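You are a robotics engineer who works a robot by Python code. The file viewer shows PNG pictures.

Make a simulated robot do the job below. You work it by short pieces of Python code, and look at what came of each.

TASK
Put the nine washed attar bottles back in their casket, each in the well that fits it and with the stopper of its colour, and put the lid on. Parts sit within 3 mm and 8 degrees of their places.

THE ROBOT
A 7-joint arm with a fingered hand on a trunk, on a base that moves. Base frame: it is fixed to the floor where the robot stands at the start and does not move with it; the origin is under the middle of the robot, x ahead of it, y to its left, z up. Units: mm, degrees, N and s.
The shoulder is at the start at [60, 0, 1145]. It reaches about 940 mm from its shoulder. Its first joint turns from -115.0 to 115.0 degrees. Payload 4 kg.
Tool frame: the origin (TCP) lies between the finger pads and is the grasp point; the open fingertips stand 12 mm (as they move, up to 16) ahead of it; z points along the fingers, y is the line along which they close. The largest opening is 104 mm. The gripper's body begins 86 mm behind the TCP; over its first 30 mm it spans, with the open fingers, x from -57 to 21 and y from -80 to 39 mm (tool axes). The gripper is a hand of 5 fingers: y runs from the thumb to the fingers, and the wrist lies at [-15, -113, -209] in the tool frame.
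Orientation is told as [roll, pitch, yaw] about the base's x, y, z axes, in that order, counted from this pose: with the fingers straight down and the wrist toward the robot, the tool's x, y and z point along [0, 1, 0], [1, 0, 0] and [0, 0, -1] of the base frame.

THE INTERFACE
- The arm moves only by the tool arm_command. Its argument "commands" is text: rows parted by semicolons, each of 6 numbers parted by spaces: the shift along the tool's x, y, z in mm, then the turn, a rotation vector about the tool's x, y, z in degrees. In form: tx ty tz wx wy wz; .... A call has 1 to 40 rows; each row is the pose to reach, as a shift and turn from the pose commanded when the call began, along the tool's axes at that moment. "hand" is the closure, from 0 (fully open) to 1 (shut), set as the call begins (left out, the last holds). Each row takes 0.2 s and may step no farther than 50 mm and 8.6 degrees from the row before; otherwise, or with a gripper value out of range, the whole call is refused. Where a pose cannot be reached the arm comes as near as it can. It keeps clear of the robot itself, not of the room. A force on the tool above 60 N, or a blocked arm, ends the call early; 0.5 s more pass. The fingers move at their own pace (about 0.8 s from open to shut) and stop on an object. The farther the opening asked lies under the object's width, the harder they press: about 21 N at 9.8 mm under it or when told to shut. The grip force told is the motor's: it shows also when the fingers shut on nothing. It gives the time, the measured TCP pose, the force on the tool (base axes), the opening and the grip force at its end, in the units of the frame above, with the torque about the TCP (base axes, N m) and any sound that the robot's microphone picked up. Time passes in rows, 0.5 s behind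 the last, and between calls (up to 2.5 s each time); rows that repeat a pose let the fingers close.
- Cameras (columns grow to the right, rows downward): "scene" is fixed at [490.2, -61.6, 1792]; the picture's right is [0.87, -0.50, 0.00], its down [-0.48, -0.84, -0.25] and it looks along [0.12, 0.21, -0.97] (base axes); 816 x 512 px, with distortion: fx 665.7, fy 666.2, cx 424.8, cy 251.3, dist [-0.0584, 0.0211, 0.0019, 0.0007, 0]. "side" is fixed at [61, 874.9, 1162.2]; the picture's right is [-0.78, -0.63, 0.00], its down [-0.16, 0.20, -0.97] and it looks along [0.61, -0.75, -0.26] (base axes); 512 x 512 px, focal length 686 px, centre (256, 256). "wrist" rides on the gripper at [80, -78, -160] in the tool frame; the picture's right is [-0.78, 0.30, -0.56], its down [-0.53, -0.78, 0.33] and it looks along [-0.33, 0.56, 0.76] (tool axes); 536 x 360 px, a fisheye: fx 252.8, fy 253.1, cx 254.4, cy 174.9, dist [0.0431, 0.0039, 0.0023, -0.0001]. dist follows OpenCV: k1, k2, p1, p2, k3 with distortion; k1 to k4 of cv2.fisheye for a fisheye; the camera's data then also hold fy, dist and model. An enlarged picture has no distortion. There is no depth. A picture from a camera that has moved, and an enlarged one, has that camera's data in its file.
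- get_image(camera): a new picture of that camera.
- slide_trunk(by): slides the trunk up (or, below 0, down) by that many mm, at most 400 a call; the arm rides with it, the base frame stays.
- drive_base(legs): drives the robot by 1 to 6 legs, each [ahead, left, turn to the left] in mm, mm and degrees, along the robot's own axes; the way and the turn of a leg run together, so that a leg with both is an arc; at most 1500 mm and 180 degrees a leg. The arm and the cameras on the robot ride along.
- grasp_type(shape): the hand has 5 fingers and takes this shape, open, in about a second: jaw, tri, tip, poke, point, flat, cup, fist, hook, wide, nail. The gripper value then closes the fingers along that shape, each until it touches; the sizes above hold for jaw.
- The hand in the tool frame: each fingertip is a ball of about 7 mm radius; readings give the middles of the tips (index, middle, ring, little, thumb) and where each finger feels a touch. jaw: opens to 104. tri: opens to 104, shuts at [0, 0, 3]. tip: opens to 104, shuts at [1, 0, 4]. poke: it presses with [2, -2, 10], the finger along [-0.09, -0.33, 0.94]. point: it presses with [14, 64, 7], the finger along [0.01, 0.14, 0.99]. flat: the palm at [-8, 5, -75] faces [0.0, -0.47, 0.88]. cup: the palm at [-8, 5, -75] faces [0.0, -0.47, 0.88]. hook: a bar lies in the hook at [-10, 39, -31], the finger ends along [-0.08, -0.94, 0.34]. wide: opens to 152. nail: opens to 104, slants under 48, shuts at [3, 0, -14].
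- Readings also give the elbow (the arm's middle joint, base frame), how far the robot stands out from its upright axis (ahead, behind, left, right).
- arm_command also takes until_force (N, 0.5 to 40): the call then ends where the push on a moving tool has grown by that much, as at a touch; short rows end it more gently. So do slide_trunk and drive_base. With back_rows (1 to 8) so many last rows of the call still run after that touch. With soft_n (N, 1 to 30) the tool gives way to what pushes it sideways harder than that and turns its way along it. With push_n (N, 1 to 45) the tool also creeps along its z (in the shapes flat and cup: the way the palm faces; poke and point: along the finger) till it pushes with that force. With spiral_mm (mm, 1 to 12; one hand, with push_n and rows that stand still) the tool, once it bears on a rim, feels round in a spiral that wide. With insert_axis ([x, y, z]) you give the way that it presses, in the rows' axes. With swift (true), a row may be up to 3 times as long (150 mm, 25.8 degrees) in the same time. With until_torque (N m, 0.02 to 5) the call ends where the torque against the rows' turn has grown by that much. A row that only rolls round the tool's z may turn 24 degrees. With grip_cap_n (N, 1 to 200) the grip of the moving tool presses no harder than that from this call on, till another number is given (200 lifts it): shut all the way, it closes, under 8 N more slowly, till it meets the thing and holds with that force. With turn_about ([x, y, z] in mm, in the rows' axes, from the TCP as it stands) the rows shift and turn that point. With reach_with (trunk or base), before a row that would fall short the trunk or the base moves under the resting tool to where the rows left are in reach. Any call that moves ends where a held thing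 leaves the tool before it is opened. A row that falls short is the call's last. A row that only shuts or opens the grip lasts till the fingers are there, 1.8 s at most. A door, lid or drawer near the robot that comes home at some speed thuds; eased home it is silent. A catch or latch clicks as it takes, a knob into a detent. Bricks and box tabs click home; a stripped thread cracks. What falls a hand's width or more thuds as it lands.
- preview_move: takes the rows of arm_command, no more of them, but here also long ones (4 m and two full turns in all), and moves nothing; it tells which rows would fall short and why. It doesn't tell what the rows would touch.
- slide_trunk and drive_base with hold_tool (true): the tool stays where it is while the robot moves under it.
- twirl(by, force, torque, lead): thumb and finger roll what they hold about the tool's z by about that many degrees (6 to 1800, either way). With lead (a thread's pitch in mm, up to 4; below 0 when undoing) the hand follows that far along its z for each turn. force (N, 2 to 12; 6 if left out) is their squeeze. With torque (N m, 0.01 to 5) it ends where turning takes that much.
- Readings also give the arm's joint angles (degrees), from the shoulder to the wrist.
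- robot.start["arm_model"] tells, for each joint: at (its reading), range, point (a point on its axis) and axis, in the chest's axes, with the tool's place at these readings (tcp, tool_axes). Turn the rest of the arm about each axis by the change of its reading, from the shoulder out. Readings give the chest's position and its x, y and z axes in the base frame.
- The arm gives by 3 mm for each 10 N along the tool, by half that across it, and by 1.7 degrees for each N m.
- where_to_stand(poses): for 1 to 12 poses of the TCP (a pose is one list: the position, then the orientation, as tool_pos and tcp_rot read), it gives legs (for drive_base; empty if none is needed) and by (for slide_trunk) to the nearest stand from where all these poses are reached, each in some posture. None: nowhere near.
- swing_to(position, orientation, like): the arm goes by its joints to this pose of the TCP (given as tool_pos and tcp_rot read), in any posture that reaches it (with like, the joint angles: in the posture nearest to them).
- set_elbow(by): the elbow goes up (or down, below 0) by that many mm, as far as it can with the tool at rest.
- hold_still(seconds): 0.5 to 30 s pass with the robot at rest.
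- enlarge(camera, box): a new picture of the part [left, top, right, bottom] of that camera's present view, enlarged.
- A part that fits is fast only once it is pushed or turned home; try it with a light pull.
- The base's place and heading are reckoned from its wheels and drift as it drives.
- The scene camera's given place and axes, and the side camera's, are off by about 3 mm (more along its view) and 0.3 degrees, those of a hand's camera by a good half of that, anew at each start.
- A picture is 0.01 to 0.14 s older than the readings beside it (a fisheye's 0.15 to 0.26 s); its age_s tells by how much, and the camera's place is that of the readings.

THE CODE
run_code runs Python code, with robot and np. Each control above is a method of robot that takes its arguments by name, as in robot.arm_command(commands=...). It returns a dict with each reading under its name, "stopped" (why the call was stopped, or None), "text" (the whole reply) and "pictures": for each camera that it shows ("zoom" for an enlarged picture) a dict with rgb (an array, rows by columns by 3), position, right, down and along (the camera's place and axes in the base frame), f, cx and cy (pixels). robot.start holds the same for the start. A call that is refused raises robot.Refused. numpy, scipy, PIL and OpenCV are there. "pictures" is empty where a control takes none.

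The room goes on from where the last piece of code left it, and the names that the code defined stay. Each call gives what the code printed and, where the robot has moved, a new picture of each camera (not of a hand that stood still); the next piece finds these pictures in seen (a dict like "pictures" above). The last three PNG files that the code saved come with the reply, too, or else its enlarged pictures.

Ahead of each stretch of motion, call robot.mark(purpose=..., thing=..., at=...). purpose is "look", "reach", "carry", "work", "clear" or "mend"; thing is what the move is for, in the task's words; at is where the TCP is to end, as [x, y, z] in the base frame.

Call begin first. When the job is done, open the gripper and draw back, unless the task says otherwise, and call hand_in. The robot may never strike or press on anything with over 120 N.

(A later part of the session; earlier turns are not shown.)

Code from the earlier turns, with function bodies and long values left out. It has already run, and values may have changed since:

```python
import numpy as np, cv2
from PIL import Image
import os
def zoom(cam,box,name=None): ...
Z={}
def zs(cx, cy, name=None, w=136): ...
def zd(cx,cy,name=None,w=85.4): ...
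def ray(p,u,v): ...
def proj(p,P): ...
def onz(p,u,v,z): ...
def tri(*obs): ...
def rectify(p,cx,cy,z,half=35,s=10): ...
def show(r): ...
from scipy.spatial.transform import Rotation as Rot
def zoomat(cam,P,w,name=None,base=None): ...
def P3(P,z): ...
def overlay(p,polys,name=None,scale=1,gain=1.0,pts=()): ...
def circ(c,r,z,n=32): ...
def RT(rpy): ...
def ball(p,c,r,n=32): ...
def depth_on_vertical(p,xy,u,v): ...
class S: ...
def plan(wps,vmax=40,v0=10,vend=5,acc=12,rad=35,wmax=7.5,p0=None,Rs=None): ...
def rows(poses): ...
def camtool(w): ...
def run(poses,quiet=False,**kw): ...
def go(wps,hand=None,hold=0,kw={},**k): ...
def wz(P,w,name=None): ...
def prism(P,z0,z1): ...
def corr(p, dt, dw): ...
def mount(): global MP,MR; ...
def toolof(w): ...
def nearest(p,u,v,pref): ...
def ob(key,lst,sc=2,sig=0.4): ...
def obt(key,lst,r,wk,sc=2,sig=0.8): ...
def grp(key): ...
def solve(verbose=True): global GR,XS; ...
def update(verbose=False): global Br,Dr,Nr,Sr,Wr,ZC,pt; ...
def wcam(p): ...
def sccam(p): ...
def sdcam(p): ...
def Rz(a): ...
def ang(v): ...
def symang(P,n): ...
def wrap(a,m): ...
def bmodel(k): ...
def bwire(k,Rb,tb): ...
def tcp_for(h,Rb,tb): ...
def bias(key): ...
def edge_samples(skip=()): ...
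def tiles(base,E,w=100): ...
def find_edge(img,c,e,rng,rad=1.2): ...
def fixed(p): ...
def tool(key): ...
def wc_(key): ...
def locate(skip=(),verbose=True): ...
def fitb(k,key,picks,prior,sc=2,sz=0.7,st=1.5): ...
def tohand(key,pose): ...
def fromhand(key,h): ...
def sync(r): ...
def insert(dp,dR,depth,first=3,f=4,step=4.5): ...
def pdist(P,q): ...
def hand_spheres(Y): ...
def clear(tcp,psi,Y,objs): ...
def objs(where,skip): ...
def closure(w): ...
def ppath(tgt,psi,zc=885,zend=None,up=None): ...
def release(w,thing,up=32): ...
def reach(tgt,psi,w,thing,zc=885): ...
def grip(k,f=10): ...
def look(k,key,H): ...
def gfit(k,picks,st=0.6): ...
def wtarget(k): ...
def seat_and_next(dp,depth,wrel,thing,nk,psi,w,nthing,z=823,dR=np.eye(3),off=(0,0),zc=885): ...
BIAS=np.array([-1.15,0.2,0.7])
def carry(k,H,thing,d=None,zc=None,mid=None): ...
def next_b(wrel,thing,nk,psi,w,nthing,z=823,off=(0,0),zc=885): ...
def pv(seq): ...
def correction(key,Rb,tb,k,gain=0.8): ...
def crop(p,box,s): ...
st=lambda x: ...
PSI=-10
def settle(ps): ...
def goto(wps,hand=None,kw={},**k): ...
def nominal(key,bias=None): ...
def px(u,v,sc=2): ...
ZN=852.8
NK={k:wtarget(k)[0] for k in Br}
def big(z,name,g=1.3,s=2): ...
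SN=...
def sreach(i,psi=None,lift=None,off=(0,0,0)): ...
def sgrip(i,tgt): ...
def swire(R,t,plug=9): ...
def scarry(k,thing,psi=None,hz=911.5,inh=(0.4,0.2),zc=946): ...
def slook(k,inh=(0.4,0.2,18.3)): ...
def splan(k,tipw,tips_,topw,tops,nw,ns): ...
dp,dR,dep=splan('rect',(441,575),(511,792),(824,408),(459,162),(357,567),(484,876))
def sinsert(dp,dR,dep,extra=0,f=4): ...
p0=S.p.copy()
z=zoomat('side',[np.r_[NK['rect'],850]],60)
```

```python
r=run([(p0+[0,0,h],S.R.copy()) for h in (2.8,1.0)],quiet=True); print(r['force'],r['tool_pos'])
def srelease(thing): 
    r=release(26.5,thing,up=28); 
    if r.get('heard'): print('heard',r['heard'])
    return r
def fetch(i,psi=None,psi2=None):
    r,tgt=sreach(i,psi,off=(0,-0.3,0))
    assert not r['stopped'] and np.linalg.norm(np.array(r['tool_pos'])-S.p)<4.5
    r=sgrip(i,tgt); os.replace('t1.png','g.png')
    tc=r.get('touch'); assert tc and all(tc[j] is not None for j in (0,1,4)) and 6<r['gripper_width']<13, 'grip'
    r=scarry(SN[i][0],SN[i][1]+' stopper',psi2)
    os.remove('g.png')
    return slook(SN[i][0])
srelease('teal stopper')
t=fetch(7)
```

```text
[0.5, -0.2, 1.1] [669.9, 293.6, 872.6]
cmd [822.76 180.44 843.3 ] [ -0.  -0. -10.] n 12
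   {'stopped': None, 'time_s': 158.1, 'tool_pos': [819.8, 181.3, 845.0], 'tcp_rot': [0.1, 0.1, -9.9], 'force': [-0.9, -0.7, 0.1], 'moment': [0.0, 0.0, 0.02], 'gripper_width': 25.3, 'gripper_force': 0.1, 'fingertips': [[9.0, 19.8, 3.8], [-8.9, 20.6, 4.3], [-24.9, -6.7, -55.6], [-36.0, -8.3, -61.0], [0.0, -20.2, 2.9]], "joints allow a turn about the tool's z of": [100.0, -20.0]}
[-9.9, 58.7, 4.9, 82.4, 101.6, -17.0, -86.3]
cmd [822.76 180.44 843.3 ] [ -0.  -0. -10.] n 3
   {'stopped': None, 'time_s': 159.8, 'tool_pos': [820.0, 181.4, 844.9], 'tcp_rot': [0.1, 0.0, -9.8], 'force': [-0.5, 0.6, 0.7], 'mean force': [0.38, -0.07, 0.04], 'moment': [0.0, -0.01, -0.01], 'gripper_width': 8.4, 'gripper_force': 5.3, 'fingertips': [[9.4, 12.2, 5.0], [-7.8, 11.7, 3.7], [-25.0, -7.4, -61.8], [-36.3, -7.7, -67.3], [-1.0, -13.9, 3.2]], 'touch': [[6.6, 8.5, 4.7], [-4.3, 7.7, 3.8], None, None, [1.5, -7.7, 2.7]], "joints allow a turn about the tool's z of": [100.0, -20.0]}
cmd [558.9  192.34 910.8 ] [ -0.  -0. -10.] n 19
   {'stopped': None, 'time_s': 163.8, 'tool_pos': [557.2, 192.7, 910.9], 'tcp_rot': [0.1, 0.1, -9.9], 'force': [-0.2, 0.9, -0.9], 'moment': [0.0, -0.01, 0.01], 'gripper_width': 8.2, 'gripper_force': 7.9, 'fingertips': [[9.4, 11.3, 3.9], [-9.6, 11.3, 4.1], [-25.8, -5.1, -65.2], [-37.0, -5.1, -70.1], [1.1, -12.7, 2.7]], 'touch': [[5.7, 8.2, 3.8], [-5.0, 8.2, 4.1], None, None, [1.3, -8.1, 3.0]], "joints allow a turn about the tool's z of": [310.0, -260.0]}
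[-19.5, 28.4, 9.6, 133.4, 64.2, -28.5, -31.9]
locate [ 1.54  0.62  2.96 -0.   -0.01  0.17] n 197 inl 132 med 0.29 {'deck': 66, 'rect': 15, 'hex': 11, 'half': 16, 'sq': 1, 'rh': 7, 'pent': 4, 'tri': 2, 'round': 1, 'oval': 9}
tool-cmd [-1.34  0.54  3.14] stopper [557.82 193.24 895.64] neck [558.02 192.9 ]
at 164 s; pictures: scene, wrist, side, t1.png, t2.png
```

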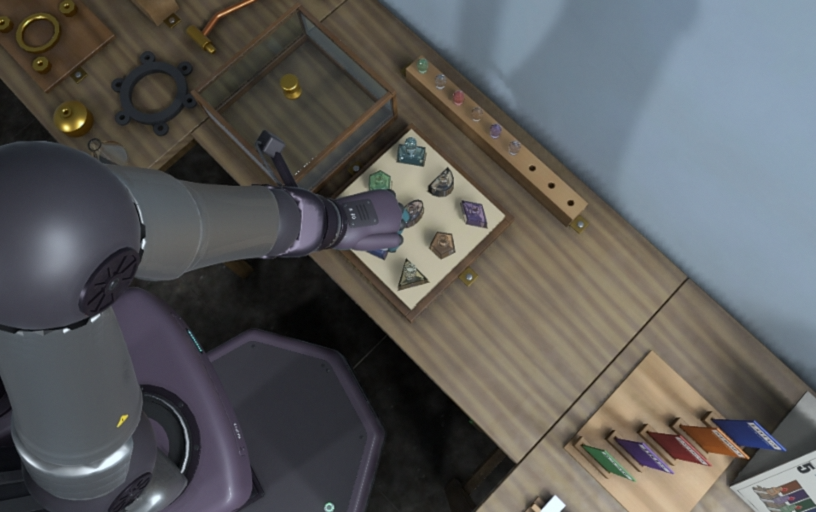

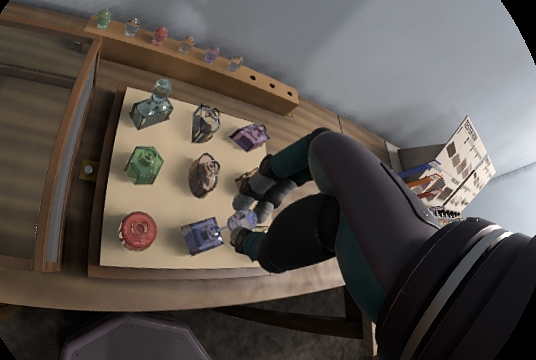

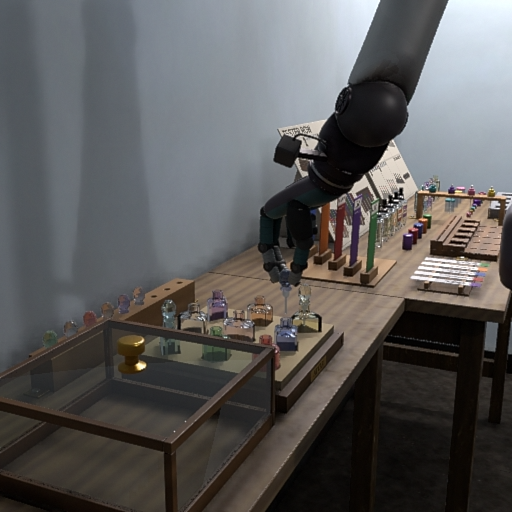

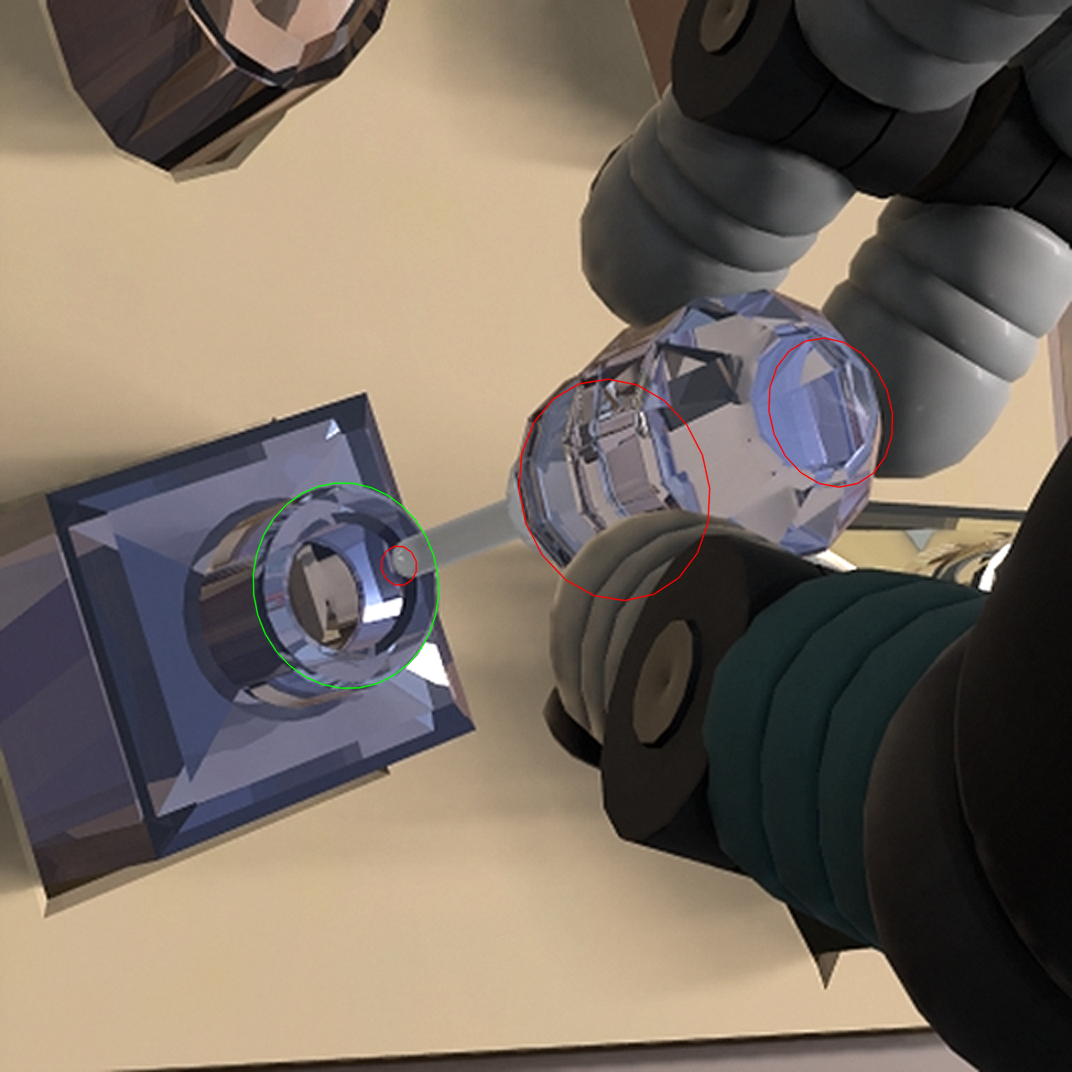

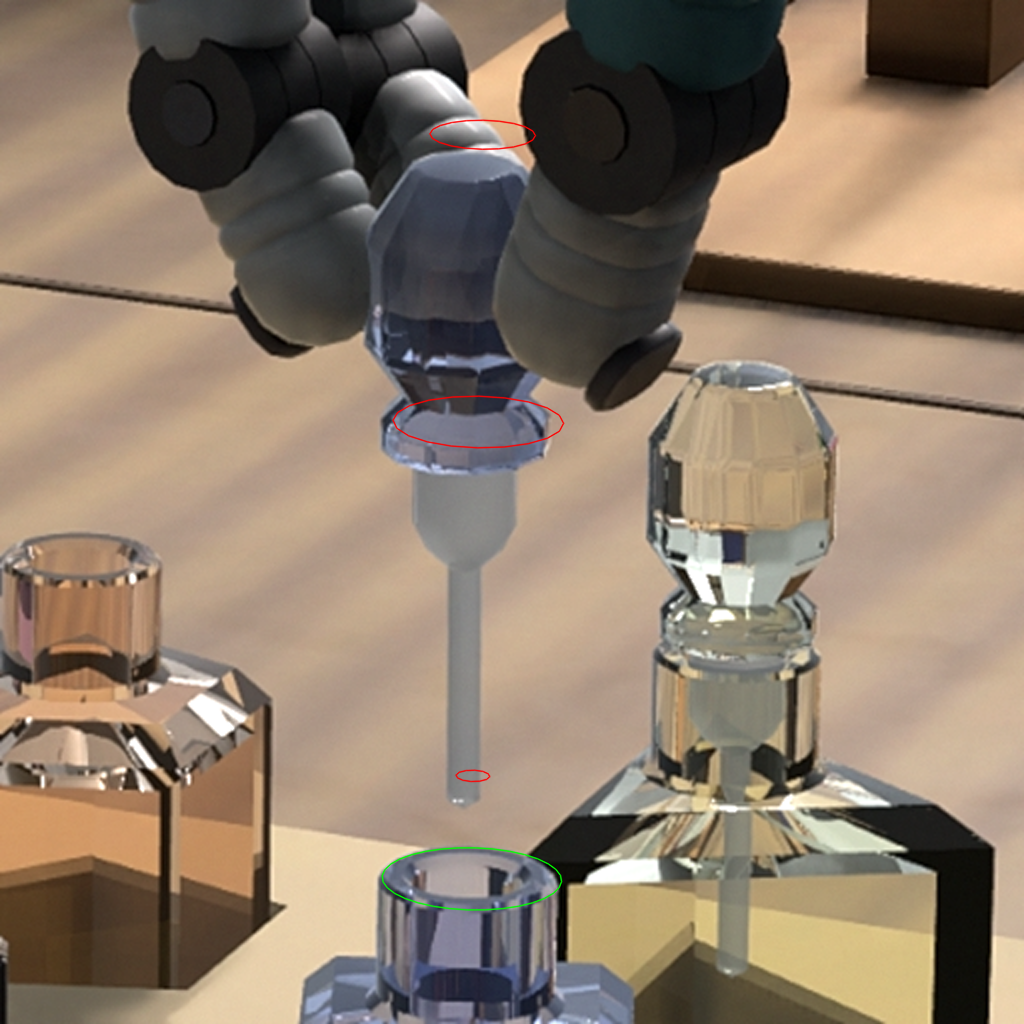

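```python
def splan(k,tipw,tips_,topw,tops,nw,ns,frac=0.6):
    key='as_'+k; cw=wc_(key); cs=sdcam(Z[key+'s']); p,_=tool(key)
    dz=np.array([0,0,-frac*max(0,p[2]-S.p[2]-0.9)]); ch=corr(cw,dz,np.zeros(3)); p=p+dz
    tip,e1=tri((ch,*px(*tipw)),(cs,*px(*tips_))); top,e2=tri((ch,*px(*topw)),(cs,*px(*tops))); nk,e3=tri((cw,*px(*nw)),(cs,*px(*ns)))
    ax=(top-tip);L=np.linalg.norm(ax);ax/=L
    v=np.cross(ax,[0,0,1]); dR=Rot.from_rotvec(v).as_matrix()
    tip2=p+dR@(tip-p); top2=p+dR@(top-p); dp=(nk-tip2)[:2]
    print('tip',tip,'top',top,'neck',nk,e1,e2,e3,'L %.1f tilt %.1f'%(L,np.degrees(np.linalg.norm(v))),'dp',dp,'gap',tip2[2]-nk[2],'down to yellow height',top2[2]-880.4)
    return dp,dR,top2[2]-880.4
for f in (0,1,0.6): dp,dR,dep=splan('sq',(405,559),(463,792),(816,402),(470,166),(343,590),(468,878),f)
```

```text
tip [559.34 192.06 860.44] top [559.51 192.5  918.61] neck [557.63 193.42 853.09] [0.31, 0.31] [0.12, 0.12] [0.33, 0.33] L 58.2 tilt 0.5 dp [-1.87  0.95] gap 7.352466473867594 down to yellow height 38.20947111931696
tip [558.49 193.25 860.96] top [558.32 194.16 919.2 ] neck [557.63 193.42 853.09] [0.29, 0.29] [0.1, 0.1] [0.33, 0.33] L 58.2 tilt 0.9 dp [-0.71 -0.63] gap 7.882725547863174 down to yellow height 38.81703110096828
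tip [558.83 192.77 860.76] top [558.8  193.5  918.96] neck [557.63 193.42 853.09] [0.3, 0.3] [0.1, 0.1] [0.33, 0.33] L 58.2 tilt 0.7 dp [-1.17 -0.  ] gap 7.666479821039047 down to yellow height 38.56914096188939
at 164 s; pictures: none, as the robot has not moved
```

```python
def stop_in(k,dp,dR,dep,extra=2.8):
    assert np.linalg.norm(dp)<4.5
    thing=[v[1] for v in SN.values() if v[0]==k][0]+' stopper'
    r=sinsert(dp,dR,dep,extra=extra,f=7)
    if r.get('heard')!='snap':
        print('NO SNAP'); z=zoomat('side',[np.r_[NK[k],862]],45); overlay(sdcam(z),swire(np.eye(3),np.r_[NK[k],ZN])[:4],'t2',scale=2,gain=1.5); return False
    return pull(k,thing)
def pull(k,thing):
    robot.mark(purpose='work',thing=thing,at=(S.p+[0,0,1]).round().tolist())
    p0=S.p.copy()
    r=run([(p0+[0,0,h],S.R.copy()) for h in (2.5,5)],quiet=True)
    z=zoomat('side',[np.r_[NK[k],860]],45); overlay(sdcam(z),[circ(NK[k],8,ZN)],'pull',scale=1,gain=1.5)
    print('pull',r['force'],r.get('heard'))
    r=run([(p0+[0,0,h],S.R.copy()) for h in (2.8,1.0)],quiet=True); print('down',r['force'],r.get('heard'))
    return True
ok=stop_in('sq',dp,dR,dep)
```

```text
cmd [557.73 192.34 869.43] [  0.7    0.16 -10.  ] n 14
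   {'stopped': None, 'time_s': 166.8, 'tool_pos': [557.0, 192.7, 871.7], 'tcp_rot': [0.6, 0.3, -9.7], 'force': [0.0, 1.7, 2.9], 'moment': [-0.03, 0.02, -0.02], 'gripper_width': 8.1, 'gripper_force': 8.0, 'fingertips': [[9.4, 11.3, 3.9], [-9.6, 11.3, 4.1], [-25.8, -5.1, -65.2], [-37.0, -5.1, -70.1], [-0.6, -12.6, 2.9]], 'touch': [[6.5, 8.1, 4.2], [-4.8, 7.9, 3.5], None, None, [-0.3, -8.2, 3.1]], "joints allow a turn about the tool's z of": [310.0, -260.0], 'heard': 'snap'}
pull [-0.7, 0.0, -0.2] None
down [-0.4, 0.0, 1.8] None
at 169 s; pictures: scene, wrist, side, pull.png
```

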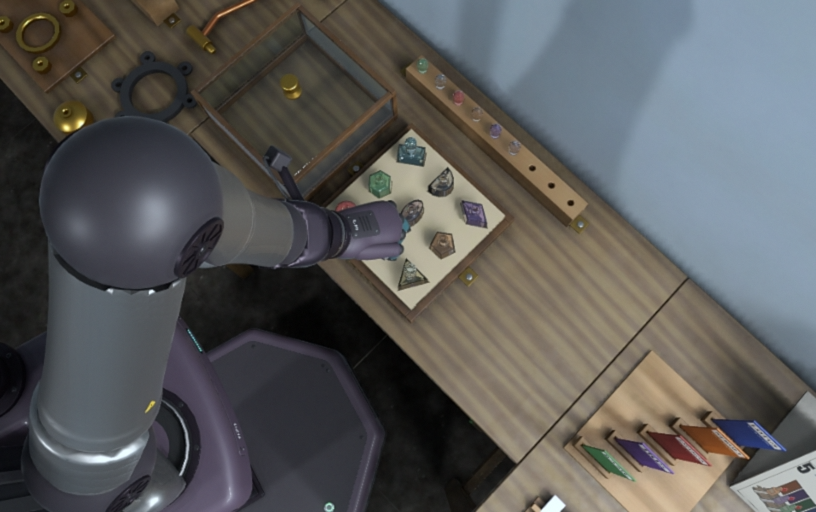

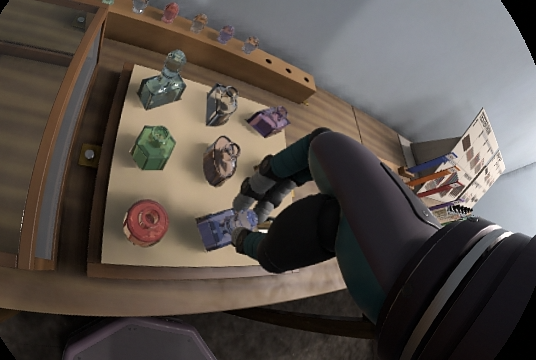

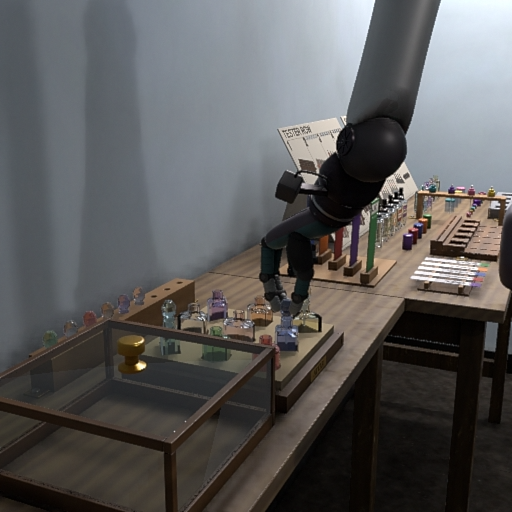

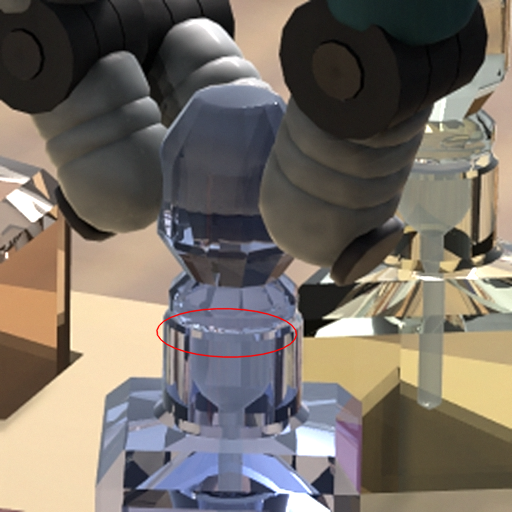

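```python
srelease('blue stopper')
tgt=np.array([575.4,127.0,872.3])+RT([0,0,PSI])@[-0.4,-0.4,0]
robot.mark(purpose='mend',thing='yellow stopper',at=tgt.round().tolist())
t=tgt-BIAS
r=goto([(np.r_[t[:2],903],PSI),(t,PSI)],rad=14,v0=14,vend=3,acc=7)
r=run([(S.p,S.R)]*3,hand=1.0,grip_cap_n=8)
robot.mark(purpose='work',thing='yellow stopper',at=(tgt-[0,0,2]).round().tolist())
p0=S.p.copy()
r=run([(p0-[0,0,h],S.R.copy()) for h in (1.4,2.8,2.8)],until_force=7)
if r['stopped']: S.p[2]=r['tool_pos'][2]-BIAS[2]
if r.get('heard')=='snap': pull('tri','yellow stopper')
else: z=zoomat('side',[np.r_[NK['tri'],862]],45); overlay(sdcam(z),swire(np.eye(3),np.r_[NK['tri'],ZN])[:4],'t2',scale=2,gain=1.5)
```

```text
cmd [576.09 126.48 871.6 ] [ -0.   0. -10.] n 8
   {'stopped': None, 'time_s': 173.0, 'tool_pos': [574.9, 127.5, 872.7], 'tcp_rot': [-0.2, 0.1, -9.9], 'force': [0.6, 0.0, 0.1], 'moment': [0.0, 0.03, -0.02], 'gripper_width': 25.1, 'gripper_force': 0.2, 'fingertips': [[8.5, 19.9, 3.9], [-9.5, 21.6, 3.8], [-25.0, -7.0, -54.6], [-36.2, -8.7, -61.8], [0.6, -20.7, 2.9]], "joints allow a turn about the tool's z of": [320.0, -250.0]}
[-4.6, 36.7, 10.0, 133.7, 37.4, -31.2, -18.4]
cmd [576.09 126.48 871.6 ] [ -0.   0. -10.] n 3
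   {'stopped': None, 'time_s': 174.7, 'tool_pos': [574.9, 127.7, 872.6], 'tcp_rot': [-0.2, 0.1, -9.9], 'force': [-1.3, -0.6, 0.2], 'mean force': [0.36, 0.3, 0.35], 'moment': [-0.04, 0.05, 0.01], 'gripper_width': 7.5, 'gripper_force': 6.8, 'fingertips': [[9.8, 10.0, 4.9], [-9.0, 12.4, 4.1], [-24.4, -7.0, -60.5], [-36.5, -7.7, -66.9], [-1.4, -14.3, 2.7]], 'touch': [[6.5, 6.0, 4.3], [-4.7, 7.8, 4.2], None, None, [0.0, -9.6, 2.6]], "joints allow a turn about the tool's z of": [320.0, -250.0]}
cmd [576.09 126.48 868.8 ] [ -0.   0. -10.] n 3
   {'stopped': None, 'time_s': 175.6, 'tool_pos': [574.7, 126.6, 871.4], 'tcp_rot': [-0.1, 0.1, -9.9], 'force': [-0.6, 1.0, 2.6], 'moment': [0.02, -0.01, 0.0], 'gripper_width': 6.6, 'gripper_force': 8.0, 'fingertips': [[9.8, 10.0, 4.9], [-8.8, 10.8, 3.1], [-25.1, -3.8, -66.5], [-37.0, -5.6, -70.9], [-1.4, -14.3, 2.7]], 'touch': [[7.1, 5.8, 4.0], [-5.2, 7.8, 3.1], None, None, [0.0, -8.5, 2.8]], "joints allow a turn about the tool's z of": [320.0, -250.0], 'heard': 'snap'}
pull [0.0, -0.7, -0.2] None
down [-0.1, 0.0, 1.1] None
at 177 s; pictures: scene, wrist, side, pull.png
```

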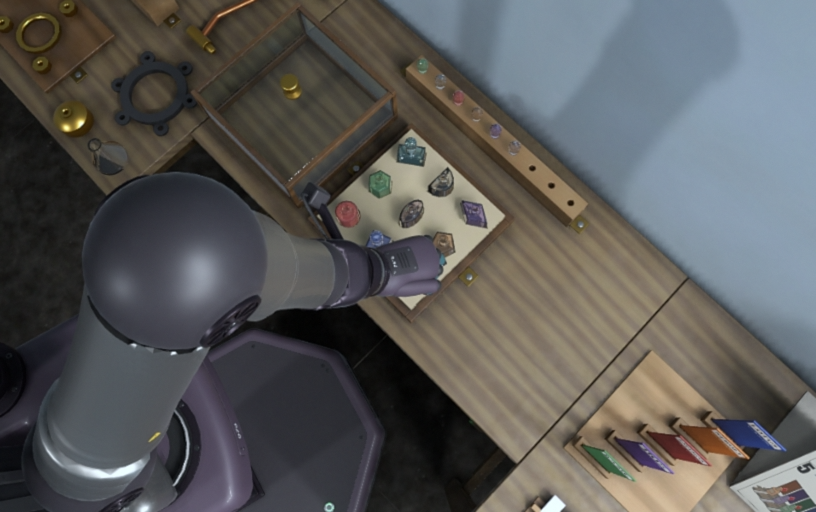

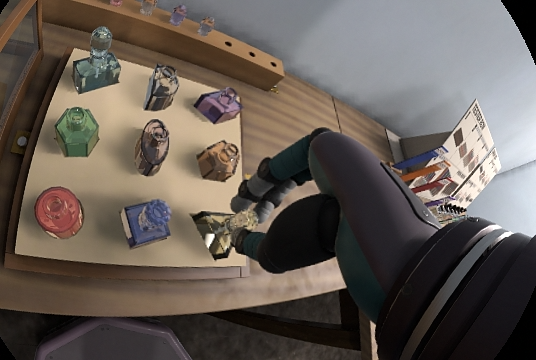

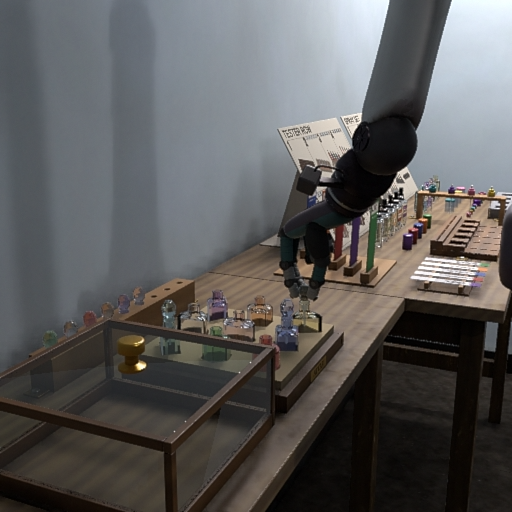

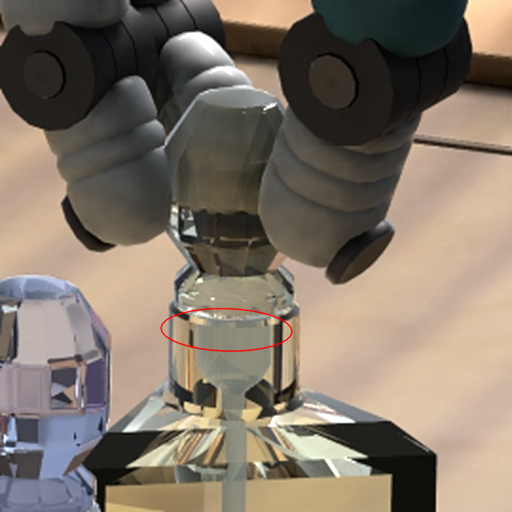

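```python
def tint(p,X,r=2.0):
    uv=proj(p,[X])[0]; s=int(r*p['f']/np.linalg.norm(X-p['position'])); u,v=int(uv[0]),int(uv[1])
    c=np.median(p['rgb'][v-s:v+s+1,u-s:u+s+1].reshape(-1,3),0); return c
for key,ids in(('s1',(1,2,3,4)),('s2',(5,6,7,8,9))):
    p=sdcam(Z[key])
    for i in ids:
        X=Sr[i]-[0,0,12]+p['right']*2.5; c=tint(p,X); w=tint(p,Sr[i]+[0,0,12]); q=c/w; print(i,SN[i][1],c,(q/q.mean()).round(2))
srelease('yellow stopper')
t=fetch(6)
```

```text
1 green [60. 74. 64.] [0.95 1.12 0.92]
2 clear [65. 67. 69.] [1.02 1.   0.98]
3 red [75. 50. 50.] [1.33 0.86 0.81]
4 amber [78. 71. 65.] [1.14 1.   0.86]
5 purple [73. 68. 84.] [1.02 0.91 1.07]
6 pink [83. 82. 86.] [1.03 0.99 0.98]
7 blue [63. 68. 85.] [0.91 0.95 1.14]
8 teal [68. 81. 84.] [0.92 1.04 1.04]
9 yellow [88. 89. 83.] [1.04 1.02 0.94]
cmd [812.06 218.77 843.3 ] [ -0.   0. -10.] n 13
   {'stopped': None, 'time_s': 182.4, 'tool_pos': [811.4, 219.6, 844.8], 'tcp_rot': [-0.2, 0.2, -9.9], 'force': [0.5, 0.3, -1.7], 'moment': [-0.01, -0.01, 0.0], 'gripper_width': 26.7, 'gripper_force': 0.1, 'fingertips': [[8.9, 19.9, 4.5], [-9.4, 19.7, 4.5], [-24.8, -7.4, -56.0], [-35.7, -8.3, -62.4], [0.0, -21.6, 3.7]], "joints allow a turn about the tool's z of": [100.0, -30.0]}
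[-17.3, 58.5, 0.4, 82.2, 108.1, -17.4, -86.6]
cmd [812.06 218.77 843.3 ] [ -0.   0. -10.] n 3
   {'stopped': None, 'time_s': 184.3, 'tool_pos': [811.3, 219.6, 844.4], 'tcp_rot': [-0.2, 0.1, -9.9], 'force': [1.5, 0.9, 0.9], 'mean force': [0.92, 0.12, 0.32], 'moment': [0.01, -0.04, 0.04], 'gripper_width': 11.3, 'gripper_force': 6.2, 'fingertips': [[9.7, 11.8, 3.7], [-8.0, 10.8, 2.9], [-23.8, -7.5, -63.3], [-36.3, -6.7, -68.3], [0.2, -14.8, 3.4]], 'touch': [[6.2, 7.3, 4.6], [-4.0, 8.0, 4.2], None, None, [0.8, -9.3, 1.1]], "joints allow a turn about the tool's z of": [100.0, -30.0]}
cmd [624.48 210.12 910.8 ] [ -0.   0. -10.] n 17
   {'stopped': None, 'time_s': 187.9, 'tool_pos': [621.8, 210.0, 910.9], 'tcp_rot': [-0.2, 0.2, -9.9], 'force': [0.2, 0.4, 0.1], 'moment': [-0.03, 0.01, -0.03], 'gripper_width': 10.2, 'gripper_force': 5.8, 'fingertips': [[9.7, 11.8, 3.7], [-9.1, 9.3, 4.0], [-25.0, -4.0, -66.5], [-36.8, -6.1, -70.3], [1.0, -13.7, 3.2]], 'touch': [[5.9, 7.9, 3.8], [-5.0, 7.2, 3.5], None, None, [1.6, -8.7, 2.4]], "joints allow a turn about the tool's z of": [310.0, -250.0]}
[-28.2, 33.2, -2.8, 121.3, 74.7, -20.0, -43.0]
locate [ 1.09 -1.04  1.38  0.02 -0.01  0.12] n 190 inl 156 med 0.15 {'deck': 80, 'rect': 10, 'hex': 9, 'half': 16, 'sq': 4, 'rh': 1, 'pent': 0, 'tri': 24, 'round': 3, 'oval': 9}
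tool-cmd [-1.55 -0.57  2.41] stopper [623.12 209.87 894.91] neck [623.6  210.68]
at 188 s; pictures: scene, wrist, side, t1.png, t2.png
```

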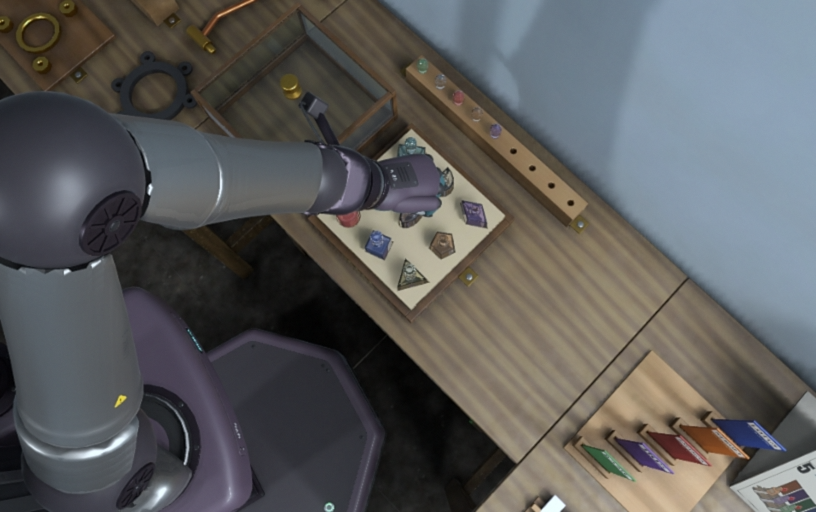

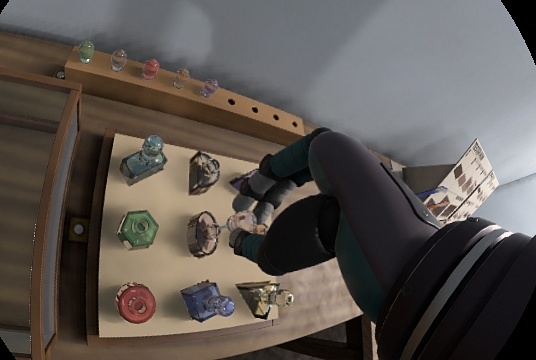

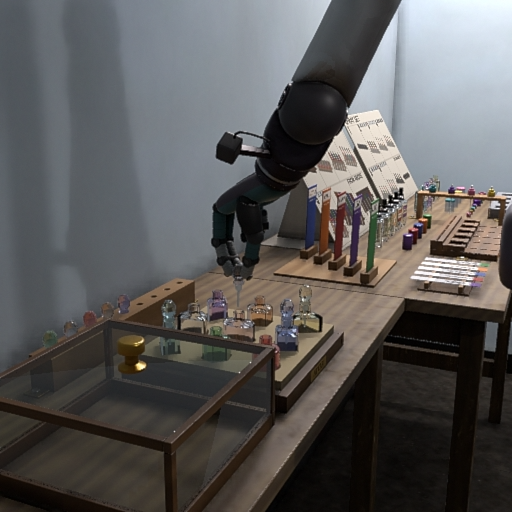

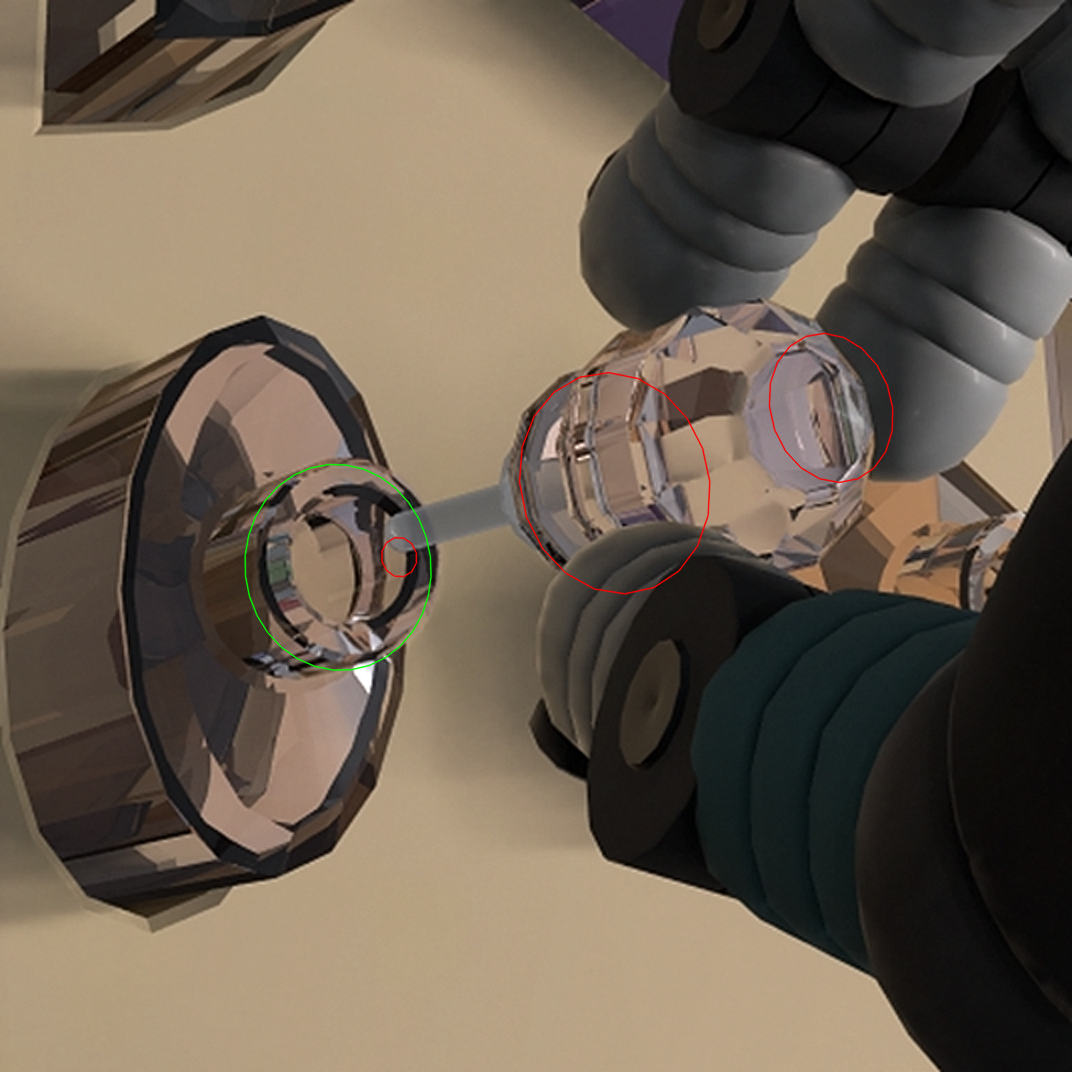

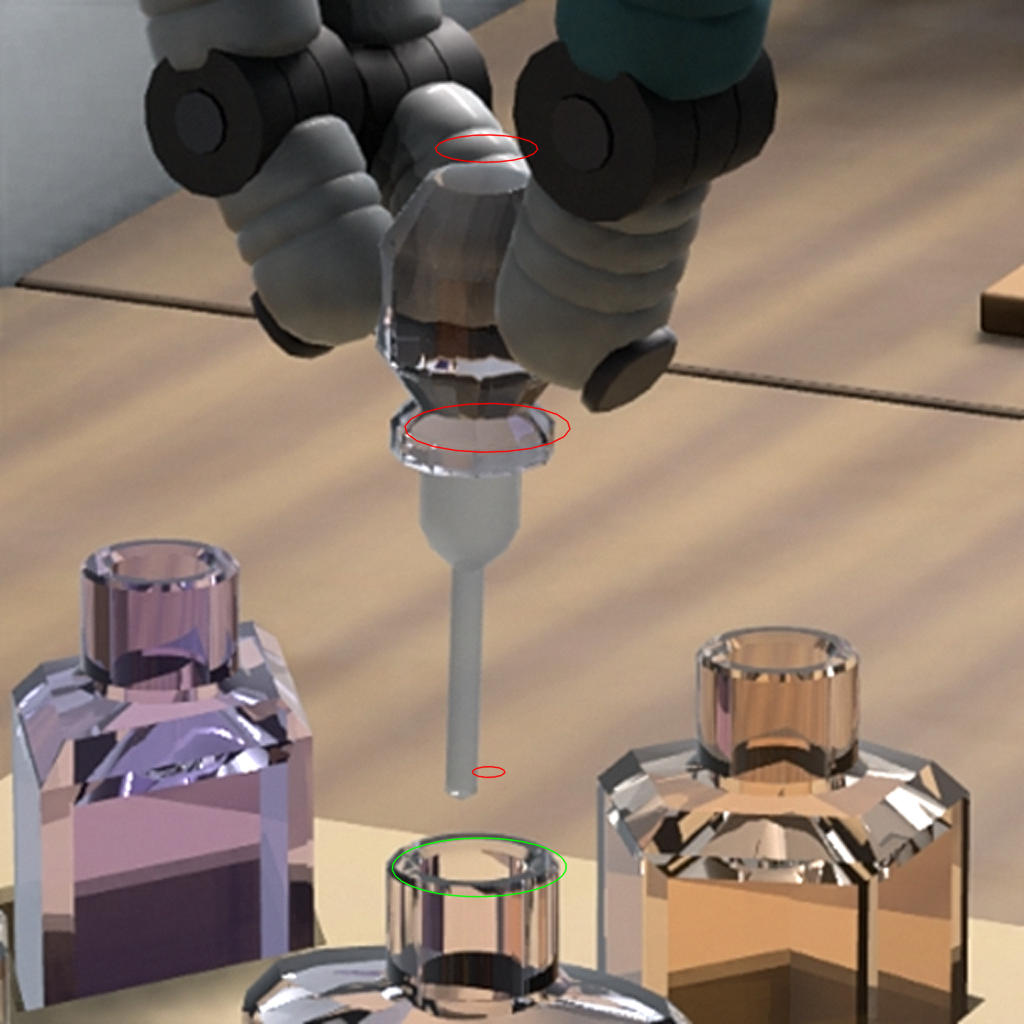

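```python
def cut(p,X,rad,size=250):
    uv=proj(p,[X])[0]; s=rad*p['f']/np.dot(X-p['position'],p['along'])
    M=np.array([[size/(2*s),0,size/2-uv[0]*size/(2*s)],[0,size/(2*s),size/2-uv[1]*size/(2*s)]])
    return cv2.warpAffine(p['rgb'],M,(size,size),flags=cv2.INTER_CUBIC)
def sat(im,k=2.5,g=1.3):
    x=im.astype(float); m=x.mean(2,keepdims=True); return np.clip((m+(x-m)*k)*g,0,255).astype(np.uint8)
row1=[cut(sccam(Z[key]),Sr[i]-[0,0,12],16) for key,i in(('r1',2),('r2',6),('r3',9),('r1',4))]
row2=[cut(sdcam(Z[key]),Sr[i]-[0,0,12],16) for key,i in(('s1',2),('s2',6),('s2',9),('s1',4))]
row3=[cut(sccam(Z[key]),Nr[k_]-[0,0,15],26) for key,k_ in(('b2','half'),('b2','oval'),('f0','tri'),('b3','pent'))]
z2=zoomat('wrist',[Sr[2]-[0,0,12]],40); zh=zoomat('wrist',[np.r_[NK['half'],845]],60)
row4=[cut(wcam(fixed(z2)),Sr[2]-[0,0,12],18),cut(wc_('as_oval'),t+[0,0,12],18),cut(wcam(fixed(zh)),np.r_[NK['half'],840],26),cut(wc_('as_oval'),np.r_[NK['oval'],840],26)]
Image.fromarray(np.vstack([sat(np.hstack(x),2.0,1.4 if j<3 else 1.1) for j,x in enumerate((row1,row2,row3,row4))])).save('t1.png')
```

```text
at 188 s; pictures: t1.png
```

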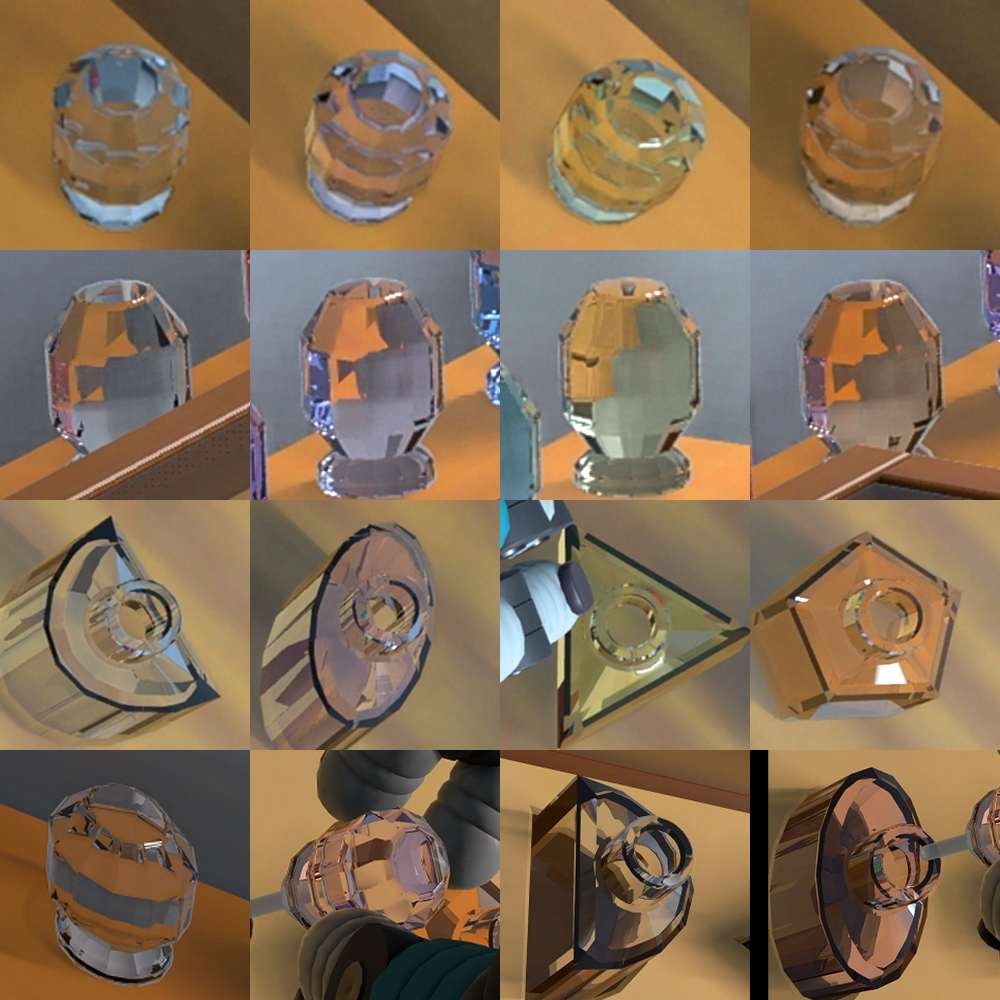

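```python
dp,dR,dep=splan('oval',(404,529),(461,788),(808,413),(480,178),(345,563),(473,863))
if stop_in('oval',dp,dR,dep):
    srelease('pink stopper'); t=fetch(5)
```

```text
tip [625.99 209.74 859.72] top [622.99 210.62 918.65] neck [624.06 210.58 853.08] [0.43, 0.43] [0.2, 0.2] [0.27, 0.27] L 59.0 tilt 3.0 dp [0.75 0.06] gap 6.55626754473019 down to yellow height 38.249340455809374
cmd [625.23 210.18 869.75] [ 0.34  3.01 -9.99] n 14
   {'stopped': None, 'time_s': 191.4, 'tool_pos': [623.5, 210.6, 872.6], 'tcp_rot': [0.3, 2.8, -10.0], 'force': [1.4, 0.1, 3.0], 'moment': [0.01, -0.02, -0.01], 'gripper_width': 8.9, 'gripper_force': 8.3, 'fingertips': [[8.7, 9.5, 4.1], [-9.1, 9.3, 4.0], [-25.0, -4.0, -66.5], [-36.8, -6.1, -70.3], [0.2, -13.8, 3.0]], 'touch': [[5.4, 6.8, 4.2], [-4.9, 6.8, 3.8], None, None, [1.1, -8.8, 2.9]], "joints allow a turn about the tool's z of": [320.0, -240.0], 'heard': 'snap'}
pull [-0.4, 0.0, -1.5] None
down [0.1, -0.4, -0.1] None
cmd [801.34 256.88 843.3 ] [ -0.  -0. -10.] n 12
   {'stopped': None, 'time_s': 197.8, 'tool_pos': [798.4, 259.2, 844.9], 'tcp_rot': [0.1, 0.0, -9.9], 'force': [-0.2, 0.0, 0.3], 'moment': [0.01, 0.05, 0.0], 'gripper_width': 26.3, 'gripper_force': 0.2, 'fingertips': [[8.4, 20.0, 4.1], [-9.6, 20.8, 4.1], [-24.9, -6.5, -55.9], [-37.2, -8.2, -61.8], [-0.7, -20.6, 2.8]], "joints allow a turn about the tool's z of": [100.0, -30.0]}
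[-20.4, 58.7, 2.3, 81.8, 107.1, -20.9, -83.1]
cmd [801.34 256.88 843.3 ] [ -0.  -0. -10.] n 3
   {'stopped': None, 'time_s': 199.9, 'tool_pos': [798.9, 256.5, 845.1], 'tcp_rot': [0.1, 0.0, -9.9], 'force': [-0.2, 0.7, 0.2], 'mean force': [0.4, 0.03, 0.42], 'moment': [0.01, -0.02, 0.02], 'gripper_width': 10.8, 'gripper_force': 7.3, 'fingertips': [[9.0, 12.5, 4.7], [-8.6, 11.1, 4.5], [-23.2, -6.3, -64.0], [-36.6, -5.7, -69.0], [-0.5, -12.9, 2.8]], 'touch': [[5.5, 9.2, 4.9], [-5.0, 7.4, 3.6], None, None, [1.2, -7.9, 1.3]], "joints allow a turn about the tool's z of": [100.0, -30.0]}
cmd [707.63 161.94 910.8 ] [ -0.   0. -10.] n 16
   {'stopped': None, 'time_s': 203.5, 'tool_pos': [705.1, 162.3, 912.5], 'tcp_rot': [0.1, 0.0, -9.9], 'force': [-0.7, -1.2, -1.4], 'moment': [0.02, -0.02, 0.02], 'gripper_width': 10.2, 'gripper_force': 8.3, 'fingertips': [[9.9, 11.7, 4.1], [-9.8, 11.7, 3.8], [-24.7, -3.6, -66.2], [-36.6, -5.3, -69.9], [-0.5, -12.9, 2.8]], 'touch': [[5.9, 9.4, 4.0], [-5.4, 8.3, 4.3], None, None, [0.7, -7.2, 2.9]], "joints allow a turn about the tool's z of": [0.0, 0.0]}
[-21.6, 38.8, -8.8, 109.5, 80.2, -10.0, -56.7]
locate [2.06 0.   2.09 0.21 0.02 0.15] n 160 inl 128 med 0.17 {'deck': 63, 'rect': 15, 'hex': 9, 'half': 12, 'sq': 2, 'rh': 2, 'pent': 6, 'tri': 12, 'round': 0, 'oval': 7}
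tool-cmd [-1.59 -0.19  2.  ] stopper [706.27 162.2  894.5 ] neck [706.75 162.5 ]
at 204 s; pictures: scene, wrist, side, pull.png, t1.png, t2.png
```

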